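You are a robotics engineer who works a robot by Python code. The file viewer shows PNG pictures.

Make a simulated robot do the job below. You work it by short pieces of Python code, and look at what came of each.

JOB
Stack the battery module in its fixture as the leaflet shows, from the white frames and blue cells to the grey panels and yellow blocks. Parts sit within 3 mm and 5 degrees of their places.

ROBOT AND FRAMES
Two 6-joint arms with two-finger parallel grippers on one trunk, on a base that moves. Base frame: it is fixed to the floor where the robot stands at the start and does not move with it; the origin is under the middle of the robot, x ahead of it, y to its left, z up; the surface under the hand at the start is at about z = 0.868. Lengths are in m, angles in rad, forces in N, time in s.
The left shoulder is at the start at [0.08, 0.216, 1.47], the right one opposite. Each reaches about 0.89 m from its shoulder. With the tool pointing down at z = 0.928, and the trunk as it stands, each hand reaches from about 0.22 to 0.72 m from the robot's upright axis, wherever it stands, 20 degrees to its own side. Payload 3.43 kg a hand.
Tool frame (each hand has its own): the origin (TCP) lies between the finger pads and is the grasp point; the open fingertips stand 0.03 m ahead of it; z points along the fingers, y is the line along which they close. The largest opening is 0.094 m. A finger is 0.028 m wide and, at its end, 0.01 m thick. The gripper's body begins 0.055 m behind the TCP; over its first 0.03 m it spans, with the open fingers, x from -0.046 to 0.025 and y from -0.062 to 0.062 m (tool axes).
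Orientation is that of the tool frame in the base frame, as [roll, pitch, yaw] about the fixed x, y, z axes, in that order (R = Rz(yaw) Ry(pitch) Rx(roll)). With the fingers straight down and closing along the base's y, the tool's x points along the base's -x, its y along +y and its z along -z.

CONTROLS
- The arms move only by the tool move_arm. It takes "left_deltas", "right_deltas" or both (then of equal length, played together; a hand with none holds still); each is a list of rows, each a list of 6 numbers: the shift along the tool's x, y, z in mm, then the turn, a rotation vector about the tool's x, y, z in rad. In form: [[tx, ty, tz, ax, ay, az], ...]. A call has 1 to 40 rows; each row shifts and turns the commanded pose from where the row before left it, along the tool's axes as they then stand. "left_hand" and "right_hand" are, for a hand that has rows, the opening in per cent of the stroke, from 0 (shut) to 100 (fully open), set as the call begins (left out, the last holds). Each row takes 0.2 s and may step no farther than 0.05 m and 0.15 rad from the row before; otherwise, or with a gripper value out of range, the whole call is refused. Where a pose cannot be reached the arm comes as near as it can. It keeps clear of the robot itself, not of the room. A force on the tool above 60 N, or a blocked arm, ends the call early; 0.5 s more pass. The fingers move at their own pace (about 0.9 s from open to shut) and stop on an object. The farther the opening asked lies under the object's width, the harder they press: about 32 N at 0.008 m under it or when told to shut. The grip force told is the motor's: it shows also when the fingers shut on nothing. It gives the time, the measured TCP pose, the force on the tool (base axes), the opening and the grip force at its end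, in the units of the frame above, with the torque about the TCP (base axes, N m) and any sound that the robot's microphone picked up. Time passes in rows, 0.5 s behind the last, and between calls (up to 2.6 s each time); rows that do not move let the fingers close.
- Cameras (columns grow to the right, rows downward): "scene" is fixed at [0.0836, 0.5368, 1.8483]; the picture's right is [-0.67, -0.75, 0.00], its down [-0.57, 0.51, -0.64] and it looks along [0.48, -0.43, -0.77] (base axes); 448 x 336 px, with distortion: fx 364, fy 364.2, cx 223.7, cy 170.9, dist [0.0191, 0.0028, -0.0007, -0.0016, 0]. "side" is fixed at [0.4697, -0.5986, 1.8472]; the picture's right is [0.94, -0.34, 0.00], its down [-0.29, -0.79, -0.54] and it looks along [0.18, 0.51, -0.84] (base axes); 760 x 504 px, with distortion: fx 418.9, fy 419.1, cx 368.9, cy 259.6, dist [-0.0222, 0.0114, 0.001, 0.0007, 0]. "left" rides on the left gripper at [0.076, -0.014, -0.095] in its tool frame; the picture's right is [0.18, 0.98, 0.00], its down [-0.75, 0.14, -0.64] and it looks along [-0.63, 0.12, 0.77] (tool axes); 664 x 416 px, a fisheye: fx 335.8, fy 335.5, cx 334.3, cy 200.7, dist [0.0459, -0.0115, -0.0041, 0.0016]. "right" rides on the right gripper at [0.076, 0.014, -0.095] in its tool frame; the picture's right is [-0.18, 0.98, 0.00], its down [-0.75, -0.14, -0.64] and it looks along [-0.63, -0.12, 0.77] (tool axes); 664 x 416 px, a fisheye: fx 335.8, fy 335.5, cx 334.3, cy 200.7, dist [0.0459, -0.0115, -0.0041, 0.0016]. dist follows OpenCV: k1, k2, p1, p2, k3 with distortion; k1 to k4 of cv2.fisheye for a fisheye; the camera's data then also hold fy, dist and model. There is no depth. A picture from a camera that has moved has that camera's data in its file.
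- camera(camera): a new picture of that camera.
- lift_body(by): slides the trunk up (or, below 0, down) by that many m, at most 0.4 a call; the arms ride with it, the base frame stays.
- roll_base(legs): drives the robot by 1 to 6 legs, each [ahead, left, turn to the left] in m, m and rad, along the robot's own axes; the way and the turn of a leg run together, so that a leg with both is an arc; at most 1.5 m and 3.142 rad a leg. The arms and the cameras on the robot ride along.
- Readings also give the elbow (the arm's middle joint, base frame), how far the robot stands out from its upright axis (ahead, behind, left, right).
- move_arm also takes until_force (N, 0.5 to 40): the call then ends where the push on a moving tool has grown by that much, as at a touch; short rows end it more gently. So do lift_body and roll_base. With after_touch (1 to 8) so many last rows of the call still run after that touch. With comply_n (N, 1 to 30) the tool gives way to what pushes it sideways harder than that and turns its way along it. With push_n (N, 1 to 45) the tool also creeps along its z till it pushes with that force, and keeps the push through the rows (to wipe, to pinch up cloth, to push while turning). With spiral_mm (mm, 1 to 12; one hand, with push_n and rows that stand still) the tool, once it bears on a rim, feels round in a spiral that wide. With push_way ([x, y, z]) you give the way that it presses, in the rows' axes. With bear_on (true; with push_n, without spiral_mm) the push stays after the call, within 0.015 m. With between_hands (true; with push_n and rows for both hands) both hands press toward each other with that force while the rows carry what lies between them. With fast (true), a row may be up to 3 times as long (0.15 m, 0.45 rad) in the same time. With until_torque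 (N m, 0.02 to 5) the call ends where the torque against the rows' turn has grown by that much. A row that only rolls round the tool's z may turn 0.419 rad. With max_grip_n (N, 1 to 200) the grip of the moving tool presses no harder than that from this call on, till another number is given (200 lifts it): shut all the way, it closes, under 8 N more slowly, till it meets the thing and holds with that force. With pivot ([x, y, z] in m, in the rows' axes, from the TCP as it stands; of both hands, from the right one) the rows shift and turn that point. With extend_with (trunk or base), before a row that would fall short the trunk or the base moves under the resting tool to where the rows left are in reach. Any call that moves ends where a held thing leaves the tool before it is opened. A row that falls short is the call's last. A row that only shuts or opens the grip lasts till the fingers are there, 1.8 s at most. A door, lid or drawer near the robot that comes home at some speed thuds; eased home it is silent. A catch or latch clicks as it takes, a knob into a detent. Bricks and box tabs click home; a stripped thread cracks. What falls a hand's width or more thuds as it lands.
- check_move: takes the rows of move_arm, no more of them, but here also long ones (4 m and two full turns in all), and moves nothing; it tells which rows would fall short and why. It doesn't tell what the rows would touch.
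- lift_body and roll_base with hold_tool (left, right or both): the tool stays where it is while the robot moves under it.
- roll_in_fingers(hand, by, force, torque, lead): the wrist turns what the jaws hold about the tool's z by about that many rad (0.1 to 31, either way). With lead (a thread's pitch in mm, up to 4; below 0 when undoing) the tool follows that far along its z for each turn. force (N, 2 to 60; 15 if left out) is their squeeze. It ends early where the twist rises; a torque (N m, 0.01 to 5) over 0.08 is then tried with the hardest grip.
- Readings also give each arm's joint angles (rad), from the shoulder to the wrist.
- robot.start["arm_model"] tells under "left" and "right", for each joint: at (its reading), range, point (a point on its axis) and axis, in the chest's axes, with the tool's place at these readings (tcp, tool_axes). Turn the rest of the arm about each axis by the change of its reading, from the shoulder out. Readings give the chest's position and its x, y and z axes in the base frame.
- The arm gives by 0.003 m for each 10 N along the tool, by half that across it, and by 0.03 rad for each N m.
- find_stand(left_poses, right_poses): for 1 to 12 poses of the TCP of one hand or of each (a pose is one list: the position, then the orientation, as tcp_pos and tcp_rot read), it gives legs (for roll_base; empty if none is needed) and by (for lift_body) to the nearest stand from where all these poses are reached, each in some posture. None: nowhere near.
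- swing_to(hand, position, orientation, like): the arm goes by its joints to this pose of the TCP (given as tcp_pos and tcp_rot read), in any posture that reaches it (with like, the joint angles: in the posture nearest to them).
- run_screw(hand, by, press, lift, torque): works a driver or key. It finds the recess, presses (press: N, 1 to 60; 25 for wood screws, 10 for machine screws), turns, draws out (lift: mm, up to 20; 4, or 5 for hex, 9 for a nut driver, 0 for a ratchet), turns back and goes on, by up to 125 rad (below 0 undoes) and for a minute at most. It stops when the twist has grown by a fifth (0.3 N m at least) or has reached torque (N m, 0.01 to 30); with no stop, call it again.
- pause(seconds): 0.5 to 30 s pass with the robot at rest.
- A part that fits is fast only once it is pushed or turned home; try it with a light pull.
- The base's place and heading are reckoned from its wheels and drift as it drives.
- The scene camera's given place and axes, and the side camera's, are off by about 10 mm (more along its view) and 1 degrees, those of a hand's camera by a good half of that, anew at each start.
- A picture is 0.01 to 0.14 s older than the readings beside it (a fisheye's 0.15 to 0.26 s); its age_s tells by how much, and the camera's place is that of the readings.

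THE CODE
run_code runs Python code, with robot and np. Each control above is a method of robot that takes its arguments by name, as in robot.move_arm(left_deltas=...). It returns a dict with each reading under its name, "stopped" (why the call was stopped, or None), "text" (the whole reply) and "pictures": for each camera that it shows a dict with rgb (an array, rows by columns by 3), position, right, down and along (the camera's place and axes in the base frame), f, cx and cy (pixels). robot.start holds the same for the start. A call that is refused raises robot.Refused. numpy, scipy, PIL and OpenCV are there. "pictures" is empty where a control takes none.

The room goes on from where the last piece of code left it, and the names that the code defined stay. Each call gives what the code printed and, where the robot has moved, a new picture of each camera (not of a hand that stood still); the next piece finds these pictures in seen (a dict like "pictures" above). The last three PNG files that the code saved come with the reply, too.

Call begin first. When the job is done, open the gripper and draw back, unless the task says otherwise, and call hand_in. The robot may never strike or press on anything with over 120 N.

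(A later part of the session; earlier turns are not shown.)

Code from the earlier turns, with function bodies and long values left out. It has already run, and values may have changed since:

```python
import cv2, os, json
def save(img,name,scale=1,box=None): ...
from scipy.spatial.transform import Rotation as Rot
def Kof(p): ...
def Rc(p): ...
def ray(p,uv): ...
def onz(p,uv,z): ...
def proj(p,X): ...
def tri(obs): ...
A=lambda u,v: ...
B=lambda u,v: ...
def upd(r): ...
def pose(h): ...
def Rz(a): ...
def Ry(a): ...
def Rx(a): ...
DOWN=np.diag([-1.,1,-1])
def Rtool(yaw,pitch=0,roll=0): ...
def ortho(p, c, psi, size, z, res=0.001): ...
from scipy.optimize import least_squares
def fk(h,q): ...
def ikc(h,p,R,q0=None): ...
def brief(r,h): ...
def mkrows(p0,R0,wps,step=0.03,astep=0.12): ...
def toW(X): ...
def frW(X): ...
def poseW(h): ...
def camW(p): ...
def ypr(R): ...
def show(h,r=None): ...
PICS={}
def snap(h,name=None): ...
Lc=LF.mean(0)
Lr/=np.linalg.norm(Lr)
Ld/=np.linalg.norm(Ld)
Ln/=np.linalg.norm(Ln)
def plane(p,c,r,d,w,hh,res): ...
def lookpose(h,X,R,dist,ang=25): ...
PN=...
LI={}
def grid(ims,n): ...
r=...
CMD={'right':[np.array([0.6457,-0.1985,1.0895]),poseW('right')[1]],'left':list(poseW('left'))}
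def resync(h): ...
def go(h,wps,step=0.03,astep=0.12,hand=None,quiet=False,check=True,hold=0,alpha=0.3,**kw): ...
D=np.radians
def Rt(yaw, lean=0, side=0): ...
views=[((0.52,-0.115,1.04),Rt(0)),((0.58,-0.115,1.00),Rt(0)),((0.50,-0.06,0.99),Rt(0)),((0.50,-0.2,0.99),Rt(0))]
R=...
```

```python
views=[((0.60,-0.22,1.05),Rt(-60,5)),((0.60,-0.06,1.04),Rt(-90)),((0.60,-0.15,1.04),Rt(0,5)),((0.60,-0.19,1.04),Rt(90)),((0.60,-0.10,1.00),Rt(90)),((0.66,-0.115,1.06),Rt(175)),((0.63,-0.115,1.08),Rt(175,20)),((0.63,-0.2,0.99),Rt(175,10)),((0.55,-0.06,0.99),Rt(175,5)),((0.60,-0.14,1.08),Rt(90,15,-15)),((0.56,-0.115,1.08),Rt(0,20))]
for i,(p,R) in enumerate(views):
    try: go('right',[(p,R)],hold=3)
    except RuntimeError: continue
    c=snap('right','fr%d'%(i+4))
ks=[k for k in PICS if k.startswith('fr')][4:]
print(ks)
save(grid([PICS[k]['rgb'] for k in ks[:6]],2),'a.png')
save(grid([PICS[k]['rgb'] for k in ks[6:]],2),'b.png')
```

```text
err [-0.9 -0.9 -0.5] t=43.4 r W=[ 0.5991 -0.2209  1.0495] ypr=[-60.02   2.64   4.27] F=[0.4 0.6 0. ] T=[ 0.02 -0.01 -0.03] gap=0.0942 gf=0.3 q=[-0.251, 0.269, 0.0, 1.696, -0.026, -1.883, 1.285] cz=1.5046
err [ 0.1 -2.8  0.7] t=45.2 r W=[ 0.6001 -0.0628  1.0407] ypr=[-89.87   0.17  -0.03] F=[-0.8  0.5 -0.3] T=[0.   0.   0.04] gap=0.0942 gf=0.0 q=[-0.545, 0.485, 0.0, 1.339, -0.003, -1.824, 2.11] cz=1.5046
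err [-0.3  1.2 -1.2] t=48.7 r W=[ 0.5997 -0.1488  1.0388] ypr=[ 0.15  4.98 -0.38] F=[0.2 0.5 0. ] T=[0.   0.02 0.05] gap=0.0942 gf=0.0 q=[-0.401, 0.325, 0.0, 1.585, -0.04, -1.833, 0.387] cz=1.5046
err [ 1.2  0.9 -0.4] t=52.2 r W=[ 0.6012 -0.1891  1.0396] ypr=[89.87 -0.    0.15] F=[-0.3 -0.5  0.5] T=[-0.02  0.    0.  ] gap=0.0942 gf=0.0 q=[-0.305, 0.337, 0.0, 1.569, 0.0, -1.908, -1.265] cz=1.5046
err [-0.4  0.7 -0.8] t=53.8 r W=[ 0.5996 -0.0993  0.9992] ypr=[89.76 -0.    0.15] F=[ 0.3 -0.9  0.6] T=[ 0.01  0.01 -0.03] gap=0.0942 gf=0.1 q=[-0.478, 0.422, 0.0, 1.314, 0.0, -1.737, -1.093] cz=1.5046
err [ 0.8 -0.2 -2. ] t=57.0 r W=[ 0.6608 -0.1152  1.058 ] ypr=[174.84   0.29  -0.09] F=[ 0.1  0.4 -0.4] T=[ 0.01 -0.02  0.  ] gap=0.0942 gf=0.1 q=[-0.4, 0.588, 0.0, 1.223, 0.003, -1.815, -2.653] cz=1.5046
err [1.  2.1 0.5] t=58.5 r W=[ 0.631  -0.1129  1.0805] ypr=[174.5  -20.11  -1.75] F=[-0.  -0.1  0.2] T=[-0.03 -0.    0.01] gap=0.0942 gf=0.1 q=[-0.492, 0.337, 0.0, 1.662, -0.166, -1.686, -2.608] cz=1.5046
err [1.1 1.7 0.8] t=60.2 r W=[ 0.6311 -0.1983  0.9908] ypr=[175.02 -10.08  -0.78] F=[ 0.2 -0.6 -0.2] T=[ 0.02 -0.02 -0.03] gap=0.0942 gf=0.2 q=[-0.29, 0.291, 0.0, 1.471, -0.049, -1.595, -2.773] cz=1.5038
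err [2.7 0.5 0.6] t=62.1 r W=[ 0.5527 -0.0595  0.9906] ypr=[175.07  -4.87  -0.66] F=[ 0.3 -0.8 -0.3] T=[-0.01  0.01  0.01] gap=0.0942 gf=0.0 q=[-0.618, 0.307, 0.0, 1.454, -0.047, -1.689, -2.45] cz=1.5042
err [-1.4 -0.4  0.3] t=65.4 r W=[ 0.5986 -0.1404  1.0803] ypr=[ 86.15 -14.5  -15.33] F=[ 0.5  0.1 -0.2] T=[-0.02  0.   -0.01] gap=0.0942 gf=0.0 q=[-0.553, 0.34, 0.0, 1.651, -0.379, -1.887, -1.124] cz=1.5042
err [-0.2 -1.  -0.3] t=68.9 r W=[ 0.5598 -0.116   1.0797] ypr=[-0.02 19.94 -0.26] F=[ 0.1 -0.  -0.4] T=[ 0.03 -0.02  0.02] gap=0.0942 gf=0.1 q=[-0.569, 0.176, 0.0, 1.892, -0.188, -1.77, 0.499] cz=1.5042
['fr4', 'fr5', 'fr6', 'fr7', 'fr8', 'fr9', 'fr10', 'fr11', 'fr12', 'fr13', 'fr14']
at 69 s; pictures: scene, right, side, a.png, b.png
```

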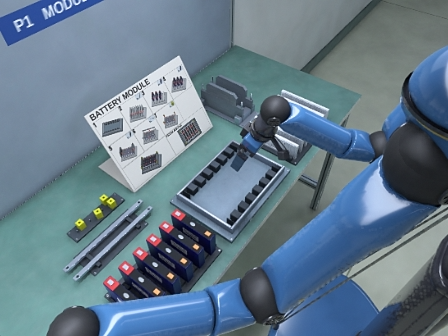

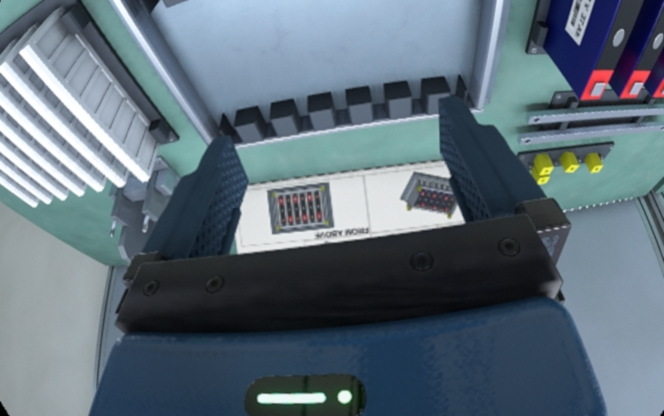

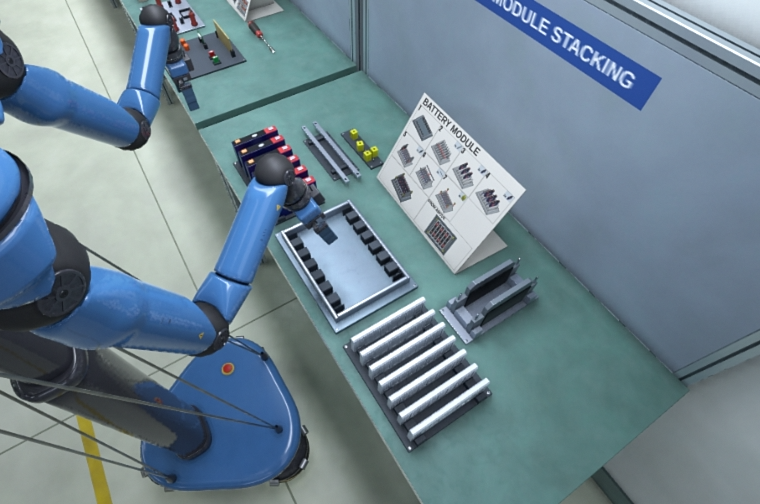

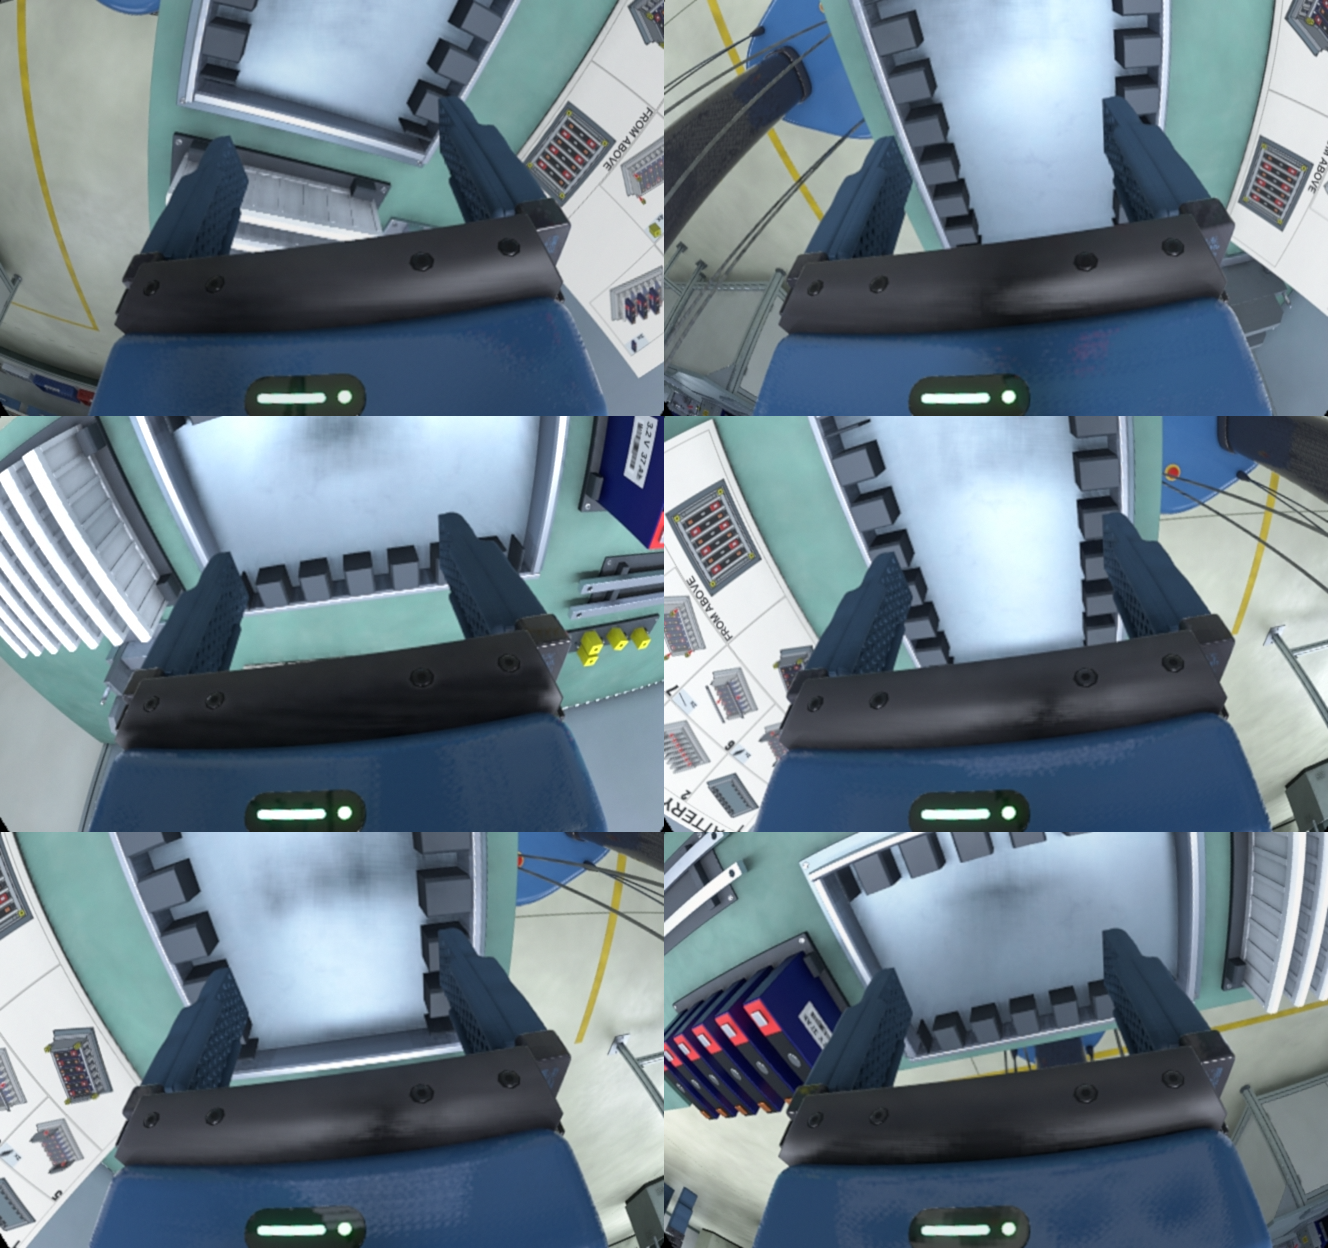

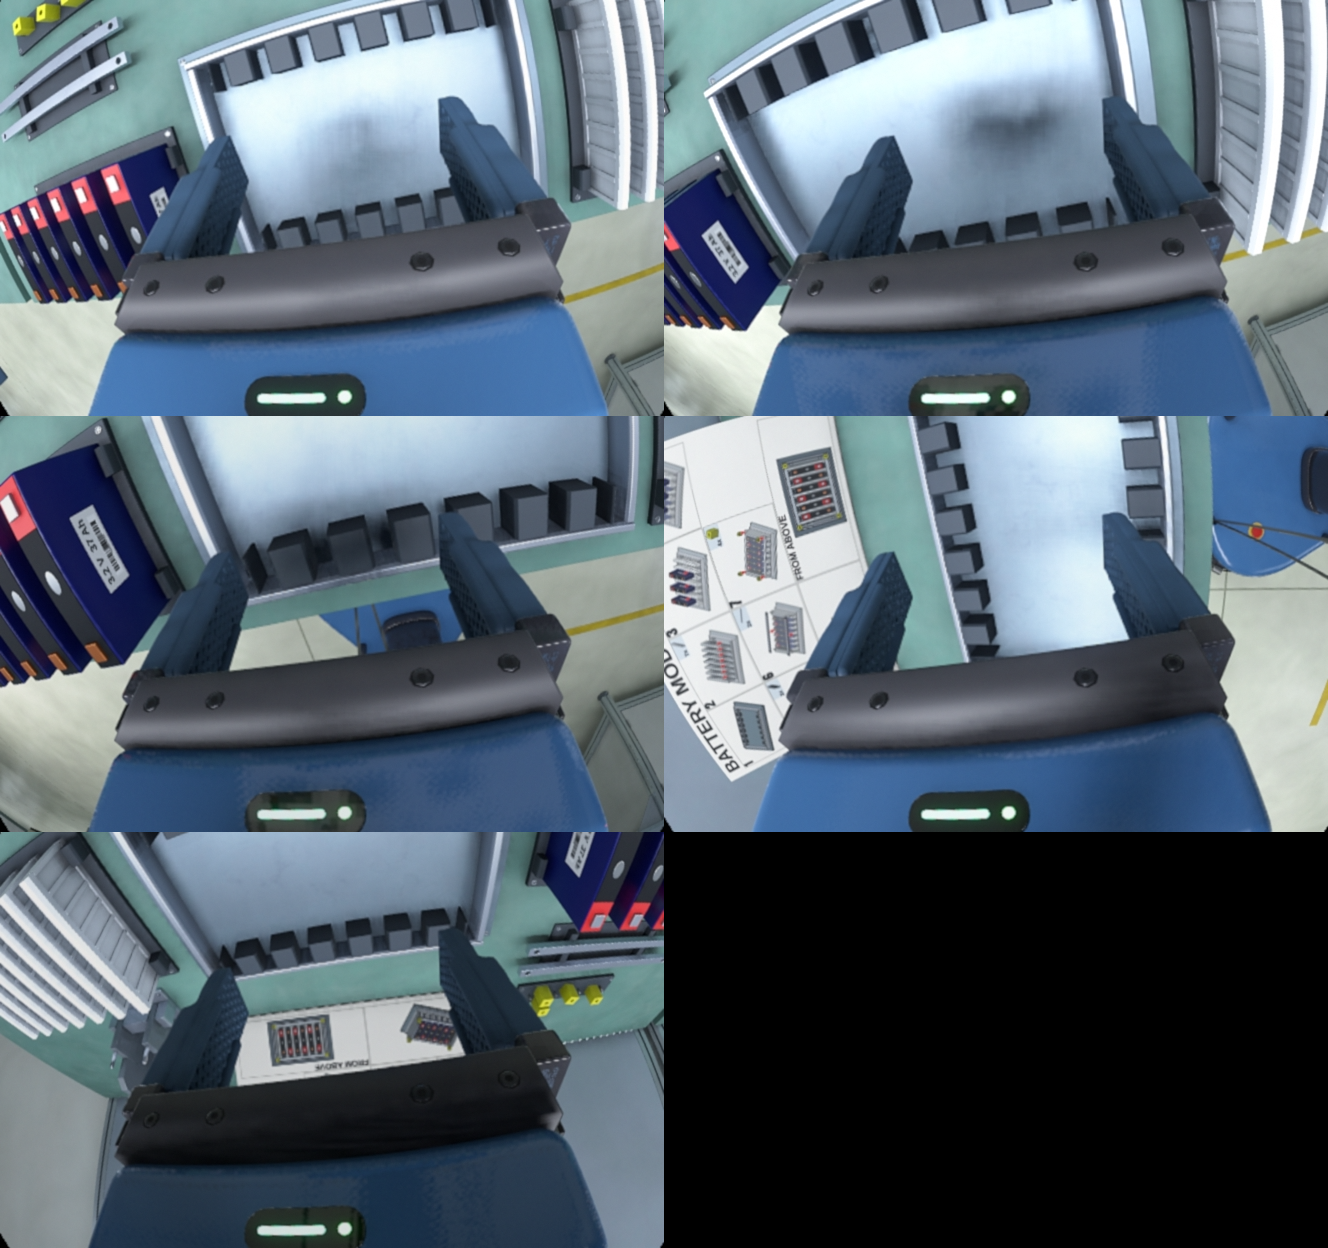

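```python
def top(p,c,size,z,res=0.0004,gridmm=None):
    im=plane(p,(c[0],c[1],z),(0,-1,0),(-1,0,0),size[1],size[0],res)
    if gridmm:
        H,Wd=im.shape[:2]; g=gridmm/1000
        for a in np.arange(np.ceil((c[0]-size[0]/2)/g)*g,c[0]+size[0]/2,g):
            v=int(round(H/2-(a-c[0])/res)); cv2.line(im,(0,v),(12,v),(255,255,0),1); cv2.putText(im,'%d'%round(a*1000),(14,v+4),0,0.4,(255,0,0),1)
        for b in np.arange(np.ceil((c[1]-size[1]/2)/g)*g,c[1]+size[1]/2,g):
            u=int(round(Wd/2-(b-c[1])/res)); cv2.line(im,(u,0),(u,12),(255,255,0),1); cv2.putText(im,'%d'%round(b*1000),(u-14,24),0,0.4,(255,0,0),1)
    return im
save(grid([top(PICS[k],(0.6,-0.115),(0.28,0.38),0.90,0.0005,20) for k in ['fr0','fr10','fr13','fr14']],2),'a.png')
save(PICS['fr12']['rgb'],'b.png',4,(150,40,650,220))
save(PICS['fr8']['rgb'],'c.png',4,(100,0,500,270))
```

```text
at 69 s; pictures: a.png, b.png, c.png
```

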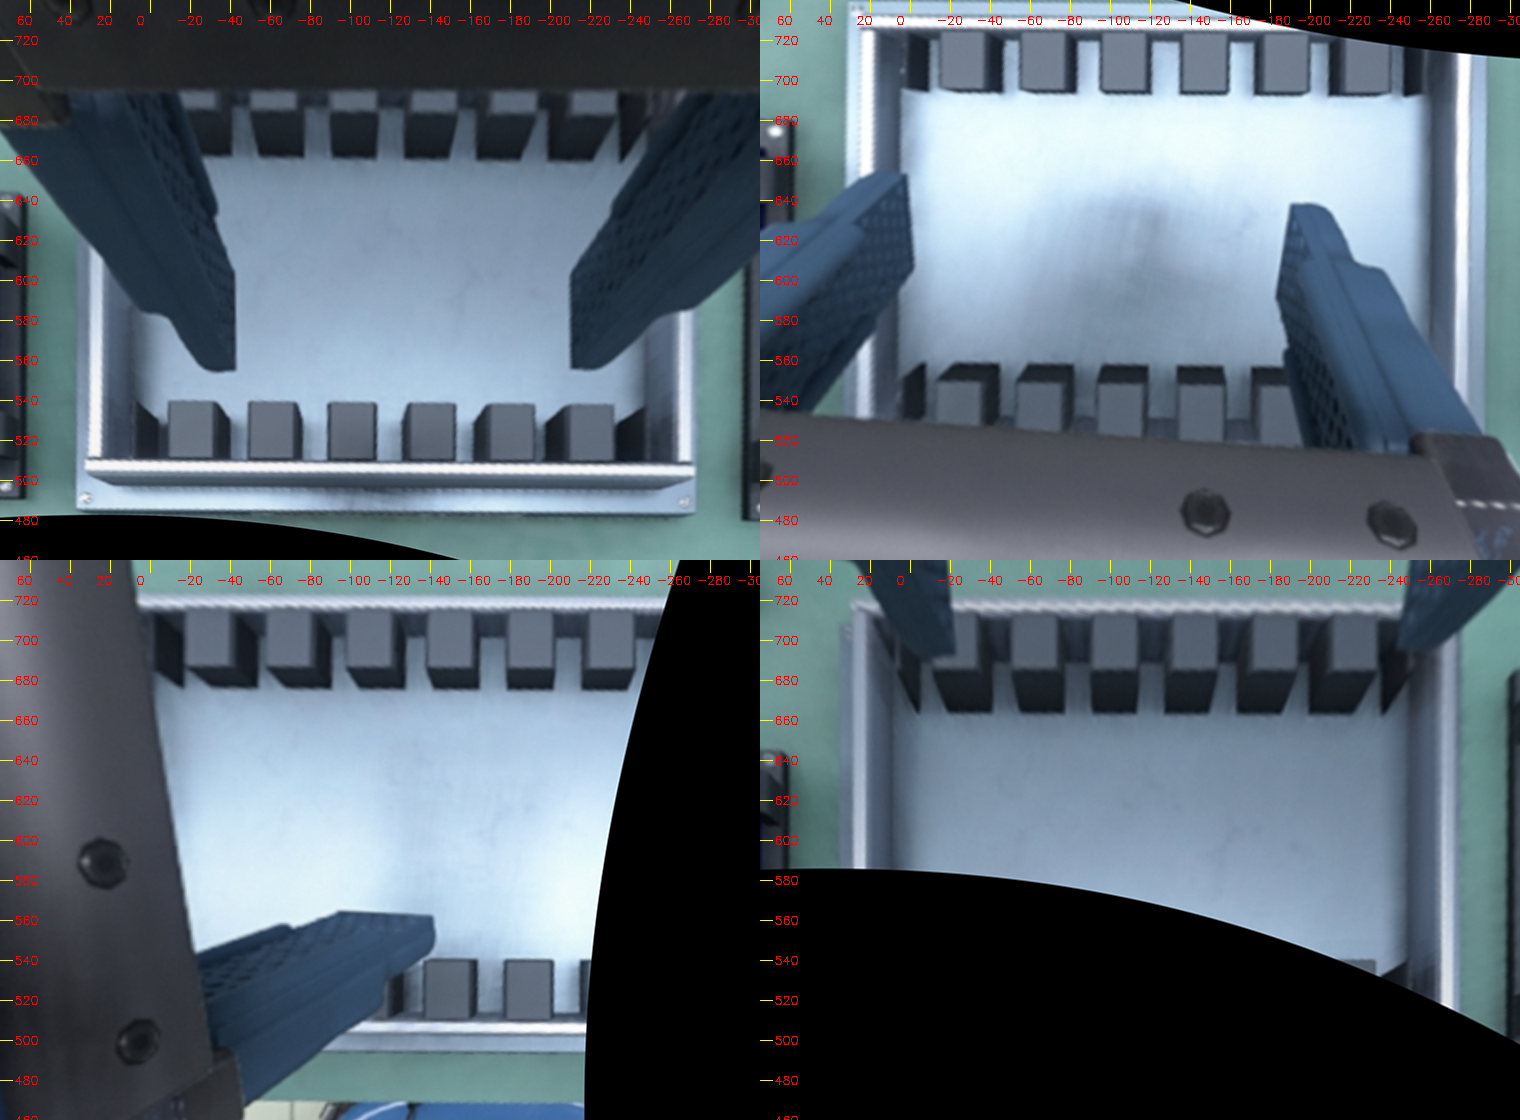

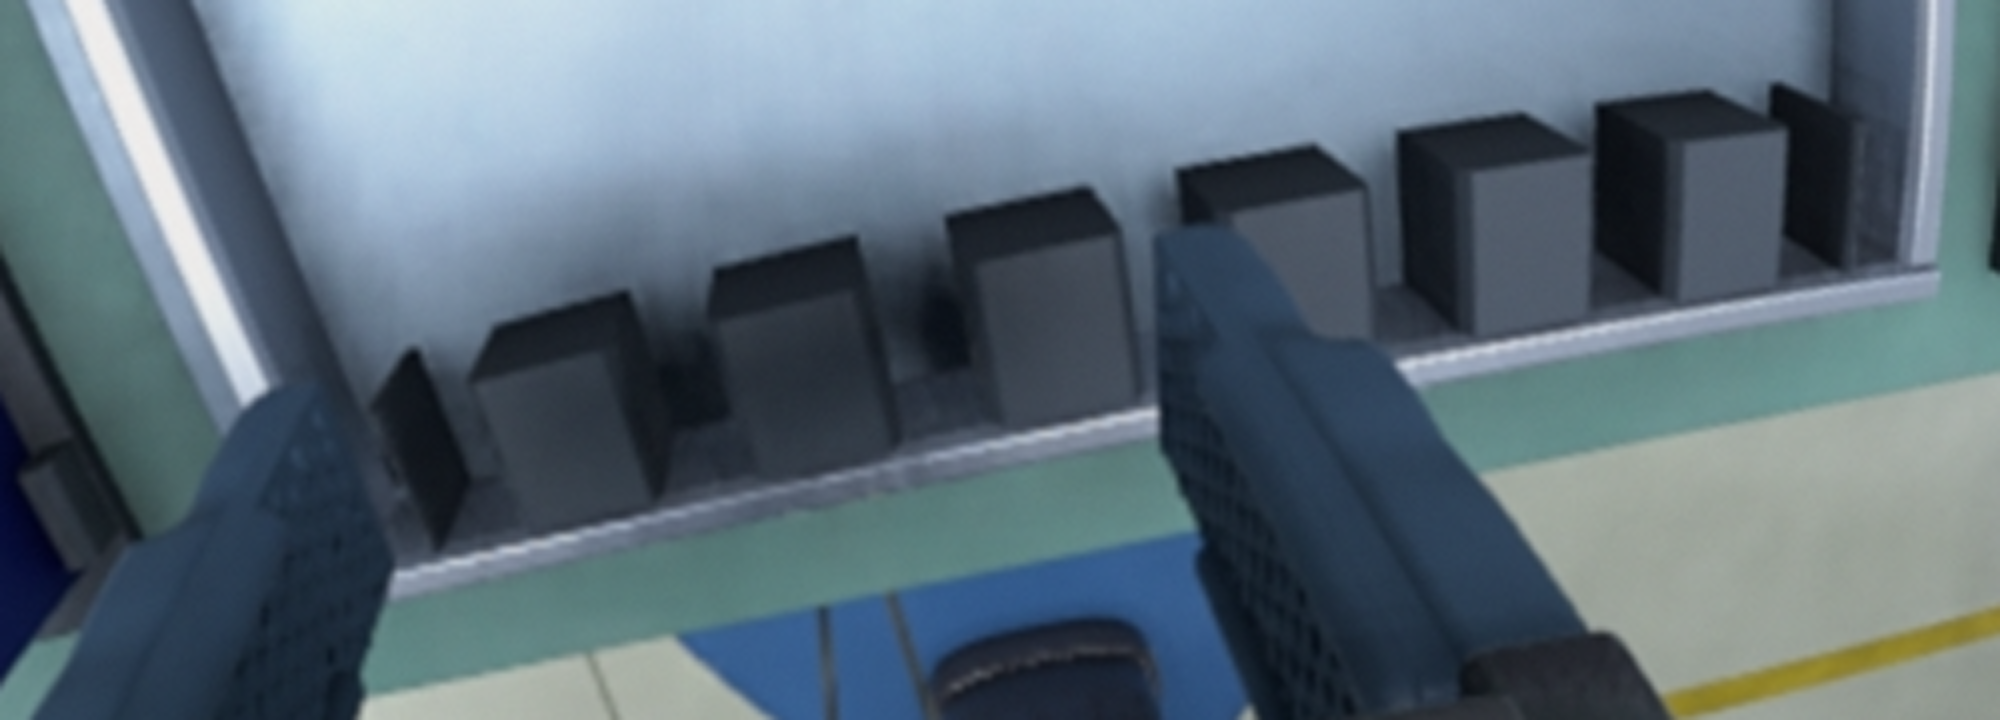

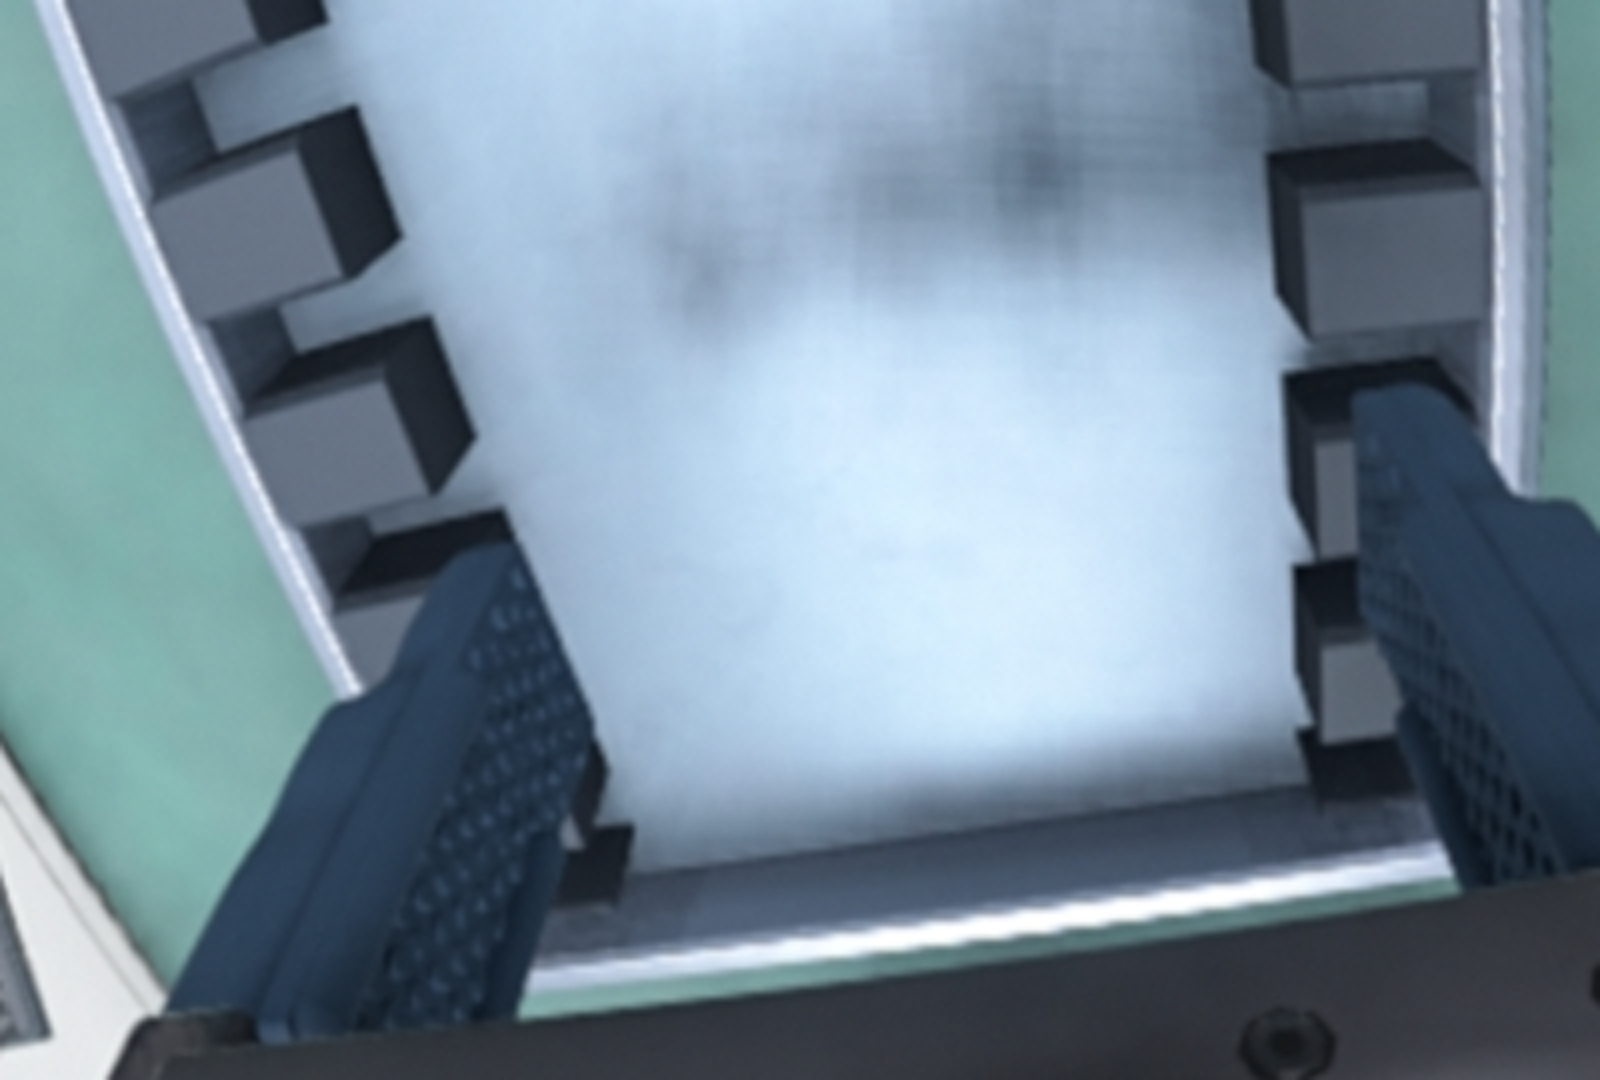

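```python
for k,p in PICS.items():
    if 'hand' in p and 'nom' not in p: p['nom']=(p['position'].copy(),Rc(p).copy())
NOM={}
def nominal(h,ps):
    t=np.mean([p['tool'][1].T@(p['nom'][0]-p['tool'][0]) for p in ps],0)
    R=Rot.from_matrix([p['tool'][1].T@p['nom'][1] for p in ps]).mean().as_matrix()
    print(t,np.std([p['tool'][1].T@(p['nom'][0]-p['tool'][0]) for p in ps],0)); NOM[h]=(t,R)
nominal('right',[p for k,p in PICS.items() if k.startswith('fr')])
HE={'right':np.zeros(6),'left':np.zeros(6)}
def cal(p,he=None,dv=None):
    h=p['hand']; he=HE[h] if he is None else he
    tp,tR=p['tool']
    if dv is not None: tp=tp+dv[:3]; tR=Rot.from_rotvec(dv[3:]).as_matrix()@tR
    R=tR@Rot.from_rotvec(he[3:]).as_matrix()@NOM[h][1]
    q=dict(p); q['position']=tp+tR@(NOM[h][0]+he[:3]); q['right'],q['down'],q['along']=R.T
    return q
F=lambda U,V:(663-(U/2-0.25),415-(V/2-0.25))
OBS={'fr0':{'FNL':F(266,809),'FNR':F(1049,671),'CRn':F(180,794),'CRf':F(227,494),'RNL':F(1122,651)},
'fr1':{'FNR':F(1157,763),'RNL':F(1225,728),'CRf':F(169,545),'h1':F(166,377),'h2':F(187,325)},
'fr2':{'FNL':F(340,716),'FNR':F(1165,549),'CRn':F(229,708),'RNL':F(1224,536)},
'fr3':{'FNR':(209,97),'FNL':(638,50),'RNL':(155,107)},
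'fr4':{'FNR':(186,101),'RNL':(178,142)},
'fr9':{'FFL':(143,34),'CRf':(137,109),'h1':(69,41)},
'fr10':{'CRf':(168,134),'RNL':(577,197),'h1':(115,61),'h2':(109,28)},
'fr11':{'FFL':(47,78),'CRf':(52,157)},
'fr12':{'CRf':(98,14)},
'fr6':{'CRf':(588,91),'h1':(587,171),'h2':(580,194)}}
def blob(p,uv,sign=1,r=3):
    g=cv2.GaussianBlur(p['rgb'].astype(np.float32).mean(2),(0,0),1.3)*sign
    u,v=int(round(uv[0])),int(round(uv[1])); w=g[v-r:v+r+1,u-r:u+r+1]
    j,i=np.unravel_index(w.argmax(),w.shape); v+=j-r;u+=i-r
    du=0.5*(g[v,u-1]-g[v,u+1])/(g[v,u-1]-2*g[v,u]+g[v,u+1]); dv=0.5*(g[v-1,u]-g[v+1,u])/(g[v-1,u]-2*g[v,u]+g[v+1,u])
    return (u+np.clip(du,-.5,.5),v+np.clip(dv,-.5,.5))
for k in OBS:
    for n in OBS[k]:
        if n[0] in 'CRh': OBS[k][n]=blob(PICS[k],OBS[k][n],-1 if n[0]=='h' else 1,2)
names=sorted({n for o in OBS.values() for n in o})
X0=np.array([tri([(PICS[k],OBS[k][n]) for k in OBS if n in OBS[k]])[0] for n in names])
def res(x):
    X=x[6:].reshape(-1,3); out=[]
    for k in OBS:
        c=cal(PICS[k],x[:6])
        for n in OBS[k]: out+=list(proj(c,X[names.index(n)])-OBS[k][n])
    return np.r_[out,x[:3]/0.006,x[3:6]/0.01]
r=least_squares(res,np.r_[np.zeros(6),X0.ravel()],loss='soft_l1')
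print(r.x[:6],np.std(r.fun),np.std(res(np.r_[np.zeros(6),X0.ravel()])))
for n,X in zip(names,r.x[6:].reshape(-1,3)): print(n,X)
print(r.fun.round(1)); HE['right']=r.x[:6]
save(grid([top(cal(PICS[k]),(0.6,-0.115),(0.28,0.38),0.90,0.0005,20) for k in ['fr0','fr10','fr13','fr14']],2),'a.png')
```

```text
[ 0.0764  0.0142 -0.0954] [0.0013 0.0009 0.0008]
[-0.0019 -0.0021 -0.0142 -0.0003  0.0058  0.012 ] 1.1515781574682835 2.1543706613811793
CRf [0.675  0.0998 0.8698]
CRn [0.5096 0.1033 0.8675]
FFL [0.7415 0.0401 0.8849]
FNL [0.4977 0.0467 0.8844]
FNR [ 0.4934 -0.2952  0.8769]
RNL [ 0.4898 -0.3436  0.8729]
h1 [0.7748 0.121  0.8894]
h2 [0.8196 0.1216 0.8879]
[-0.9 -1.9 -1.2 -0.7 -1.7 -0.5  0.2 -1.8 -1.2 -0.6  3.5  1.3  0.6  0.1 -0.4  0.5 -0.1 -0.4  0.2 -1.1  0.8  0.2  0.1  0.6  1.   0.4 -0.4  0.7 -0.7 -0.  -0.2
  1.  -0.2  0.1 -0.5 -1.5  0.2 -0.3 -0.  -1.9 -0.8  0.7 -0.7  0.2  0.2  0.  -0.8 -0.2  1.2 -0.2  0.6 -0.1  0.   1.7  0.  -0.3  1.5 -0.1  0.8  0.9  0.3  0.3
  0.4  5.7 -0.3 -0.4 -2.4 -0.   0.6  1.2]
at 69 s; pictures: a.png
```

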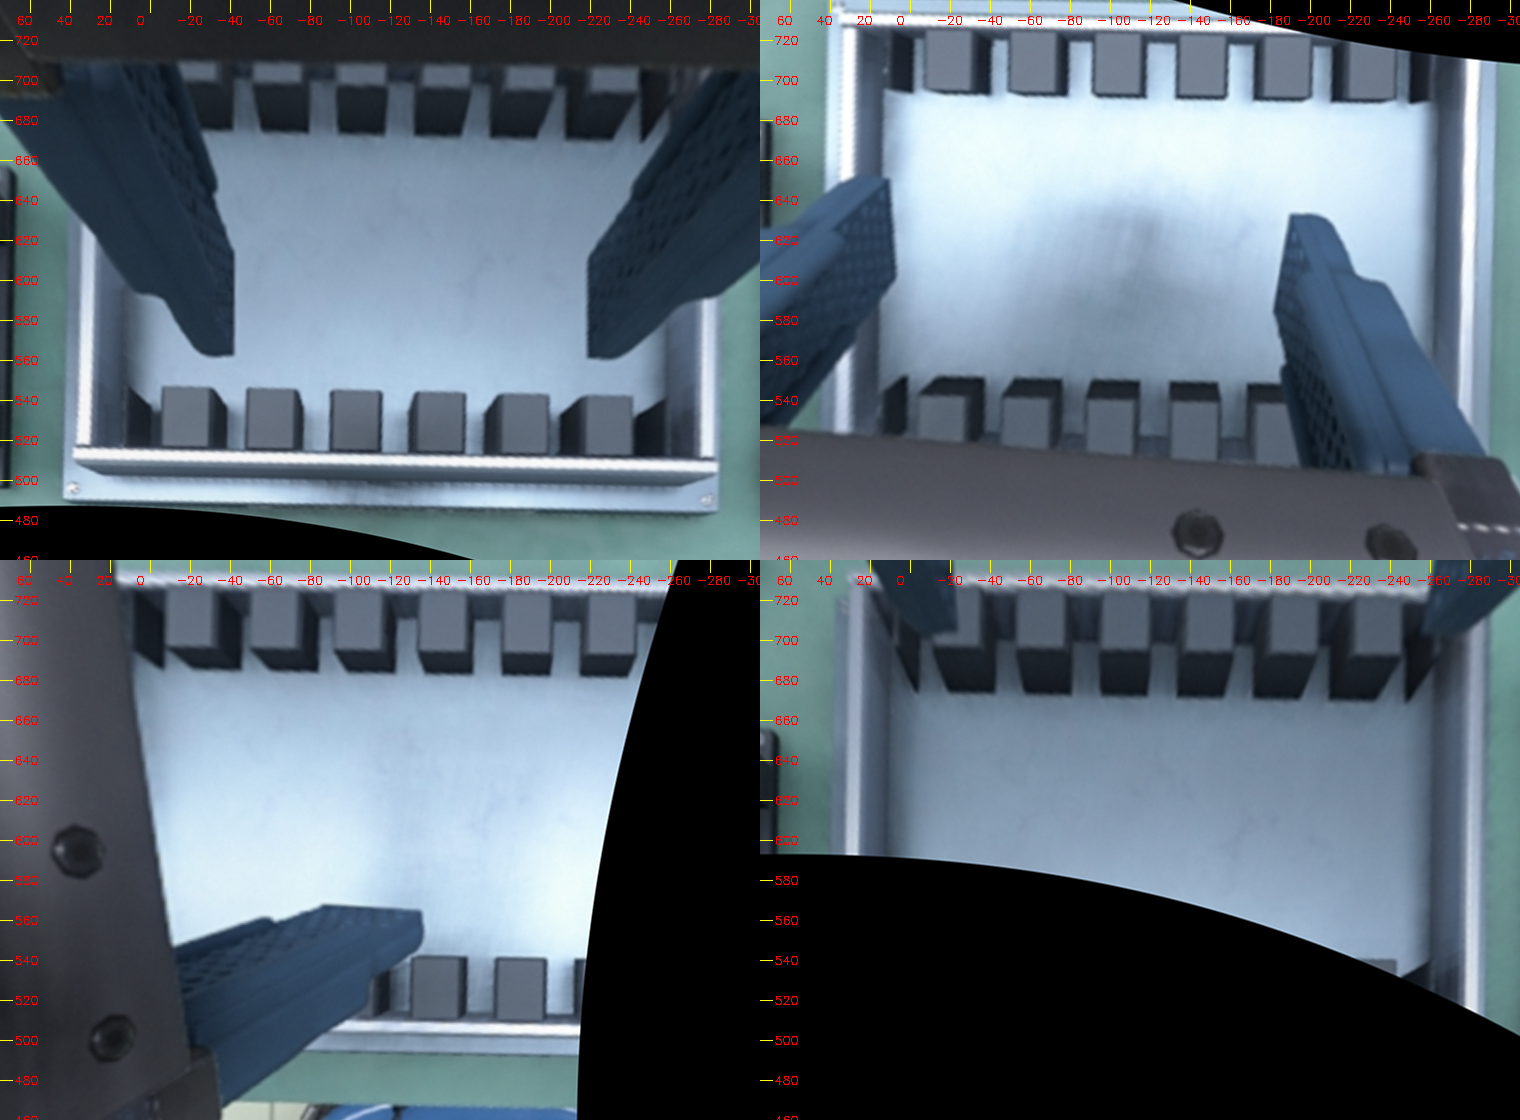

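```python
r=robot.camera(camera='right'); print(r.keys()); print(r['text'])
for i in range(4):
    r=upd(robot.pause(seconds=0.6)); show('right')
    c=snap('right'); tp,tR=poseW('right'); print(tR.T@(c['position']-tp),(tR.T@Rc(c)).T.ravel())
for k,p in PICS.items():
    if k.startswith('fr'): print(k,(p['tool'][1].T@(p['nom'][0]-p['tool'][0])*1000).round(1),np.degrees(Rot.from_matrix(p['tool'][1].T@p['nom'][1]@NOM['right'][1].T).as_rotvec()).round(2))
```

```text
dict_keys(['stopped', 'text', 'taken', 'pictures'])
taken
t=69.5 r W=[ 0.5599 -0.1161  1.0798] ypr=[ 0.03 19.94 -0.26] F=[ 1.1 -0.1  0.4] T=[0.   0.   0.01] gap=0.0942 gf=0.1 q=[-0.569, 0.176, 0.0, 1.892, -0.188, -1.77, 0.499] cz=1.5042
[ 0.0782  0.0146 -0.0954] [-0.1819  0.9833 -0.0015 -0.7542 -0.1404 -0.6416 -0.6311 -0.1155  0.7671]
t=70.1 r W=[ 0.5599 -0.1161  1.0798] ypr=[ 0.03 19.94 -0.26] F=[ 0.1 -0.1  0.3] T=[-0.   -0.01  0.01] gap=0.0942 gf=0.0 q=[-0.569, 0.176, 0.0, 1.892, -0.188, -1.77, 0.499] cz=1.5042
[ 0.0783  0.0146 -0.0954] [-0.1819  0.9833 -0.0015 -0.7542 -0.1405 -0.6416 -0.6311 -0.1155  0.7671]
t=70.7 r W=[ 0.5598 -0.116   1.0798] ypr=[ 0.03 19.94 -0.26] F=[-0.3  0.2  0.7] T=[ 0.01 -0.03  0.  ] gap=0.0942 gf=0.1 q=[-0.569, 0.176, 0.0, 1.892, -0.188, -1.77, 0.499] cz=1.5042
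[ 0.0782  0.0145 -0.0954] [-0.1819  0.9833 -0.0015 -0.7542 -0.1404 -0.6416 -0.6311 -0.1155  0.7671]
t=71.3 r W=[ 0.5598 -0.116   1.0798] ypr=[ 0.03 19.94 -0.26] F=[ 0.4 -0.3  0.5] T=[-0.   -0.05  0.03] gap=0.0942 gf=0.1 q=[-0.569, 0.176, 0.0, 1.892, -0.188, -1.77, 0.499] cz=1.5042
[ 0.0782  0.0145 -0.0954] [-0.1819  0.9833 -0.0014 -0.7542 -0.1404 -0.6416 -0.6311 -0.1155  0.7671]
fr0 [ 77.1  13.1 -95.5] [-0.   -0.09 -0.01]
fr1 [ 76.9  14.6 -95.2] [ 0.11 -0.05 -0.01]
fr2 [ 77.   14.2 -94. ] [ 0.02  0.02 -0.06]
fr3 [ 77.5  13.9 -95.2] [ 0.16  0.1  -0.04]
fr4 [ 77.   13.2 -94.6] [ 0.07 -0.04 -0.06]
fr5 [ 77.6  12.7 -95.6] [-0.15  0.02  0.12]
fr6 [ 78.5  14.2 -96.7] [-0.11  0.08  0.1 ]
fr7 [ 75.7  15.8 -94.7] [0.02 0.03 0.04]
fr8 [ 76.8  14.1 -95.9] [0.02 0.02 0.03]
fr9 [ 75.4  13.6 -96.8] [-0.04  0.02  0.14]
fr10 [ 75.3  13.2 -95.3] [-0.05 -0.07  0.03]
fr11 [ 73.5  14.5 -95. ] [ 0.07 -0.14 -0.06]
fr12 [ 74.6  15.3 -94.7] [ 0.02  0.03 -0.06]
fr13 [ 75.5  16.1 -96.6] [ 0.01  0.06 -0.01]
fr14 [ 78.2  14.6 -95.4] [-0.14  0.02 -0.13]
at 71 s; pictures: scene, side
```

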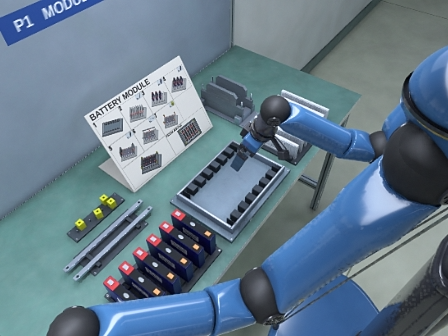

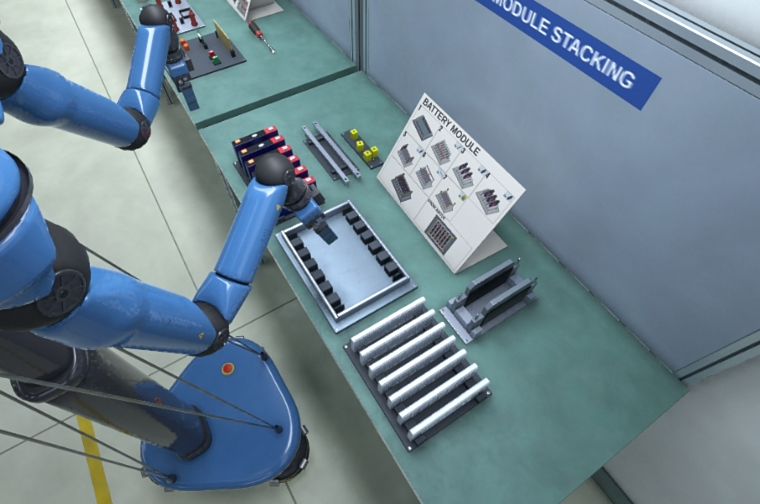

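```python
from scipy.ndimage import map_coordinates
import scipy.sparse as sp
NOM['right']=(np.array([0.076,0.0142,-0.0952]),NOM['right'][1])
def toolfromcam(p):
    h=p['hand']; R=p['nom'][1]@NOM[h][1].T; return p['nom'][0]-R@NOM[h][0],R
for k,p in PICS.items():
    if 'hand' in p:
        p.setdefault('read',p['tool']); p['tool']=toolfromcam(p); p['gap']=0.094
MASK={}
m=np.zeros((416,664),np.uint8)
cv2.fillPoly(m,[np.array([(218,134),(233,137),(249,178),(238,256),(470,218),(452,190),(438,150),(439,97),(460,96),(476,122),(497,126),(540,200),(556,198),(571,228),(565,300),(606,416),(88,416),(115,325),(122,275),(135,255),(178,182),(198,168)])],1)
MASK['right']=cv2.dilate(m,np.ones((11,11),np.uint8))
def hitbox(O,X,lo,hi,eps=0.0006):
    d=X-O; L=np.linalg.norm(d,axis=1); 
    with np.errstate(divide='ignore',invalid='ignore'):
        t1=(np.array(lo)-O)/d; t2=(np.array(hi)-O)/d
    tn=np.minimum(t1,t2).max(1); tf=np.maximum(t1,t2).min(1)
    return (tn<tf)&(tn<1-eps/L)&(tf>0)&((np.minimum(tf,1)-tn)*L>eps)
def samples(E,sp_=0.004,marg=0.15):
    I=[];T=[]
    for i,(a,b) in enumerate(E):
        L=np.linalg.norm(b-a); n=max(2,int(L/sp_)); mg=min(marg,0.004/L)
        I+=[i]*n; T+=list(np.linspace(mg,1-mg,n))
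    return np.array(I),np.array(T)
def chan(p):
    if 'g' not in p: p['g']=cv2.GaussianBlur(np.sqrt(p['rgb'].astype(np.float32)/255)**2*255,(0,0),0.7)
    return p['g']
def assoc(c,E,occ,I,T,rng,thr=4,mask=None):
    X=E[I,0]+(E[I,1]-E[I,0])*T[:,None]; dX=(E[I,1]-E[I,0]); dX=dX/np.linalg.norm(dX,axis=1,keepdims=True)
    ok=((X-c['position'])@c['along'])>0.02
    for (o,R,lo,hi) in occ: ok&=~hitbox((c['position']-o)@R,(X-o)@R,lo,hi)
    uv=proj(c,X); tg=proj(c,X+dX*0.001)-uv; tl=np.linalg.norm(tg,axis=1); tg/=tl[:,None]; n=np.c_[-tg[:,1],tg[:,0]]
    H,Wd=c['rgb'].shape[:2]
    ok&=(uv[:,0]>5)&(uv[:,0]<Wd-6)&(uv[:,1]>4)&(uv[:,1]<H-5)&(tl>0.35)
    ii=np.where(ok)[0]
    mask=MASK.get(c.get('hand')) if mask is None else mask
    if mask is not None: ii=ii[mask[uv[ii,1].astype(int),uv[ii,0].astype(int)]==0]
    if len(ii)==0: return ii,np.zeros((0,2)),np.zeros((0,2))
    s=np.arange(-rng-1,rng+1.01,0.25); g=chan(c)
    prof=0
    for o in(-1,0,1):
        Pp=uv[ii,None]+n[ii,None]*s[None,:,None]+o*tg[ii,None]
        prof=prof+np.stack([map_coordinates(g[...,ch],[Pp[...,1],Pp[...,0]],order=1,mode='nearest') for ch in range(3)],-1)/3
    gr=np.linalg.norm(prof[:,4:]-prof[:,:-4],axis=2)/np.sqrt(3); ss=s[2:-2]
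    pk=np.zeros_like(gr,bool); pk[:,1:-1]=(gr[:,1:-1]>=gr[:,:-2])&(gr[:,1:-1]>gr[:,2:])
    sc_=np.where(pk,gr*np.exp(-0.5*(ss/rng)**2),0); j=sc_.argmax(1); ar=np.arange(len(ii))
    good=(sc_[ar,j]>thr)
    w=np.maximum(gr-0.6*gr[ar,j][:,None],0)*(np.abs(ss[None]-ss[j][:,None])<=1.5); off=(w*ss).sum(1)/np.maximum(w.sum(1),1e-9)
    ii2=ii[good]; return ii2,uv[ii2]+n[ii2]*off[good,None],n[ii2]
def fixmodel(x):
    a,b,yaw,z0,z1,pit,w,ui,uo,ch=x
    R=Rz(yaw); o=np.array([a,b,0]); E=[];occ=[]
    for s in(-1,1):
        for i in range(6):
            v=(i-2.5)*pit
            E.append([(s*ui,v-w/2,z0),(s*ui,v+w/2,z0)])
            E.append([(s*ui,v-w/2+0.002,z1),(s*ui,v+w/2-0.002,z1)])
            for t in(-1,1):
                E.append([(s*ui,v+t*w/2,z0),(s*ui,v+t*w/2,z1-0.006)])
                E.append([(s*ui,v+t*w/2,z0),(s*(uo-0.006),v+t*w/2,z0)])
            occ.append((o,R,(min(s*ui,s*uo),v-w/2,z0),(max(s*ui,s*uo),v+w/2,z1)))
        for t in(-1,1):
            v0=t*(3.5*pit-w/2); v1=v0+t*0.003
            occ.append((o,R,(min(s*ui,s*uo),min(v0,v1),z0),(max(s*ui,s*uo),max(v0,v1),z1)))
        occ.append((o,R,(min(s*uo,s*(uo+.008)),-.16,z0),(max(s*uo,s*(uo+.008)),.16,z1+0.002)))
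        occ.append((o,R,(-.11,min(s*.15,s*.158),z0),(.11,max(s*.15,s*.158),z1+0.002)))
    return np.array(E)@R.T+o,occ
def draw(c,E,occ=(),scale=2,box=None,pts=None,col=(255,0,0)):
    im=cv2.resize(c['rgb'],None,fx=scale,fy=scale,interpolation=cv2.INTER_CUBIC)
    I,T=samples(E,0.001,0.0); X=E[I,0]+(E[I,1]-E[I,0])*T[:,None]
    ok=((X-c['position'])@c['along'])>0.02
    for (o,R,lo,hi) in occ: ok&=~hitbox((c['position']-o)@R,(X-o)@R,lo,hi)
    for u,v in ((proj(c,X[ok])+0.5)*scale-0.5).round().astype(int):
        if 0<=u<im.shape[1] and 0<=v<im.shape[0]: im[v,u]=col
    if pts is not None:
        for u,v in ((pts+0.5)*scale-0.5).round().astype(int): cv2.circle(im,(int(u),int(v)),1,(0,255,0),-1)
    if box: im=im[box[1]*scale:box[3]*scale,box[0]*scale:box[2]*scale]
    return im
r=least_squares(res,np.r_[np.zeros(6),X0.ravel()],loss='soft_l1')
print(r.x[:6],np.std(r.fun)); print(r.fun.round(1)); HE['right']=r.x[:6]
for n,X in zip(names,r.x[6:].reshape(-1,3)): print(n,X)
FX=np.array([0.618,-0.124,-0.015,0.879,0.903,0.0405,0.026,0.075,0.104,0])
E,occ=fixmodel(FX)
save(grid([draw(cal(PICS[k]),E,occ,2,(80,0,600,270)) for k in ['fr0','fr8','fr10','fr12','fr13','fr14']],2),'a.png')
```

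```text
[-0.001  -0.0007 -0.0096  0.0028  0.0028  0.013 ] 1.1944274218931987
[-0.8 -2.9 -0.5 -1.7 -2.  -0.5  0.6 -2.6 -0.7 -1.6  3.6  1.3  0.7 -0.1 -0.3  0.4  0.3 -0.3  0.3 -1.1  0.7  0.1 -0.4  0.4  1.1  0.4 -1.   0.6 -0.6  0.3 -0.2
  1.6  0.2  0.3 -0.3 -1.2  0.2 -0.2 -0.  -1.   0.4  0.3 -0.4  0.   1.   0.5 -0.  -0.3  0.9  0.1  0.4  0.   0.   0.9 -0.6 -2.  -0.4  0.4 -0.3  1.1 -0.1  0.4
 -0.   5.7 -0.2 -0.1 -1.6  0.3  0.3  1.3]
CRf [0.6742 0.0997 0.8655]
CRn [0.5113 0.1086 0.8544]
FFL [0.7404 0.044  0.8764]
FNL [0.4971 0.0478 0.8773]
FNR [ 0.4927 -0.2965  0.8705]
RNL [ 0.489  -0.3447  0.8673]
h1 [0.7751 0.1226 0.8844]
h2 [0.82   0.1229 0.8829]
at 71 s; pictures: none, as the robot has not moved
```

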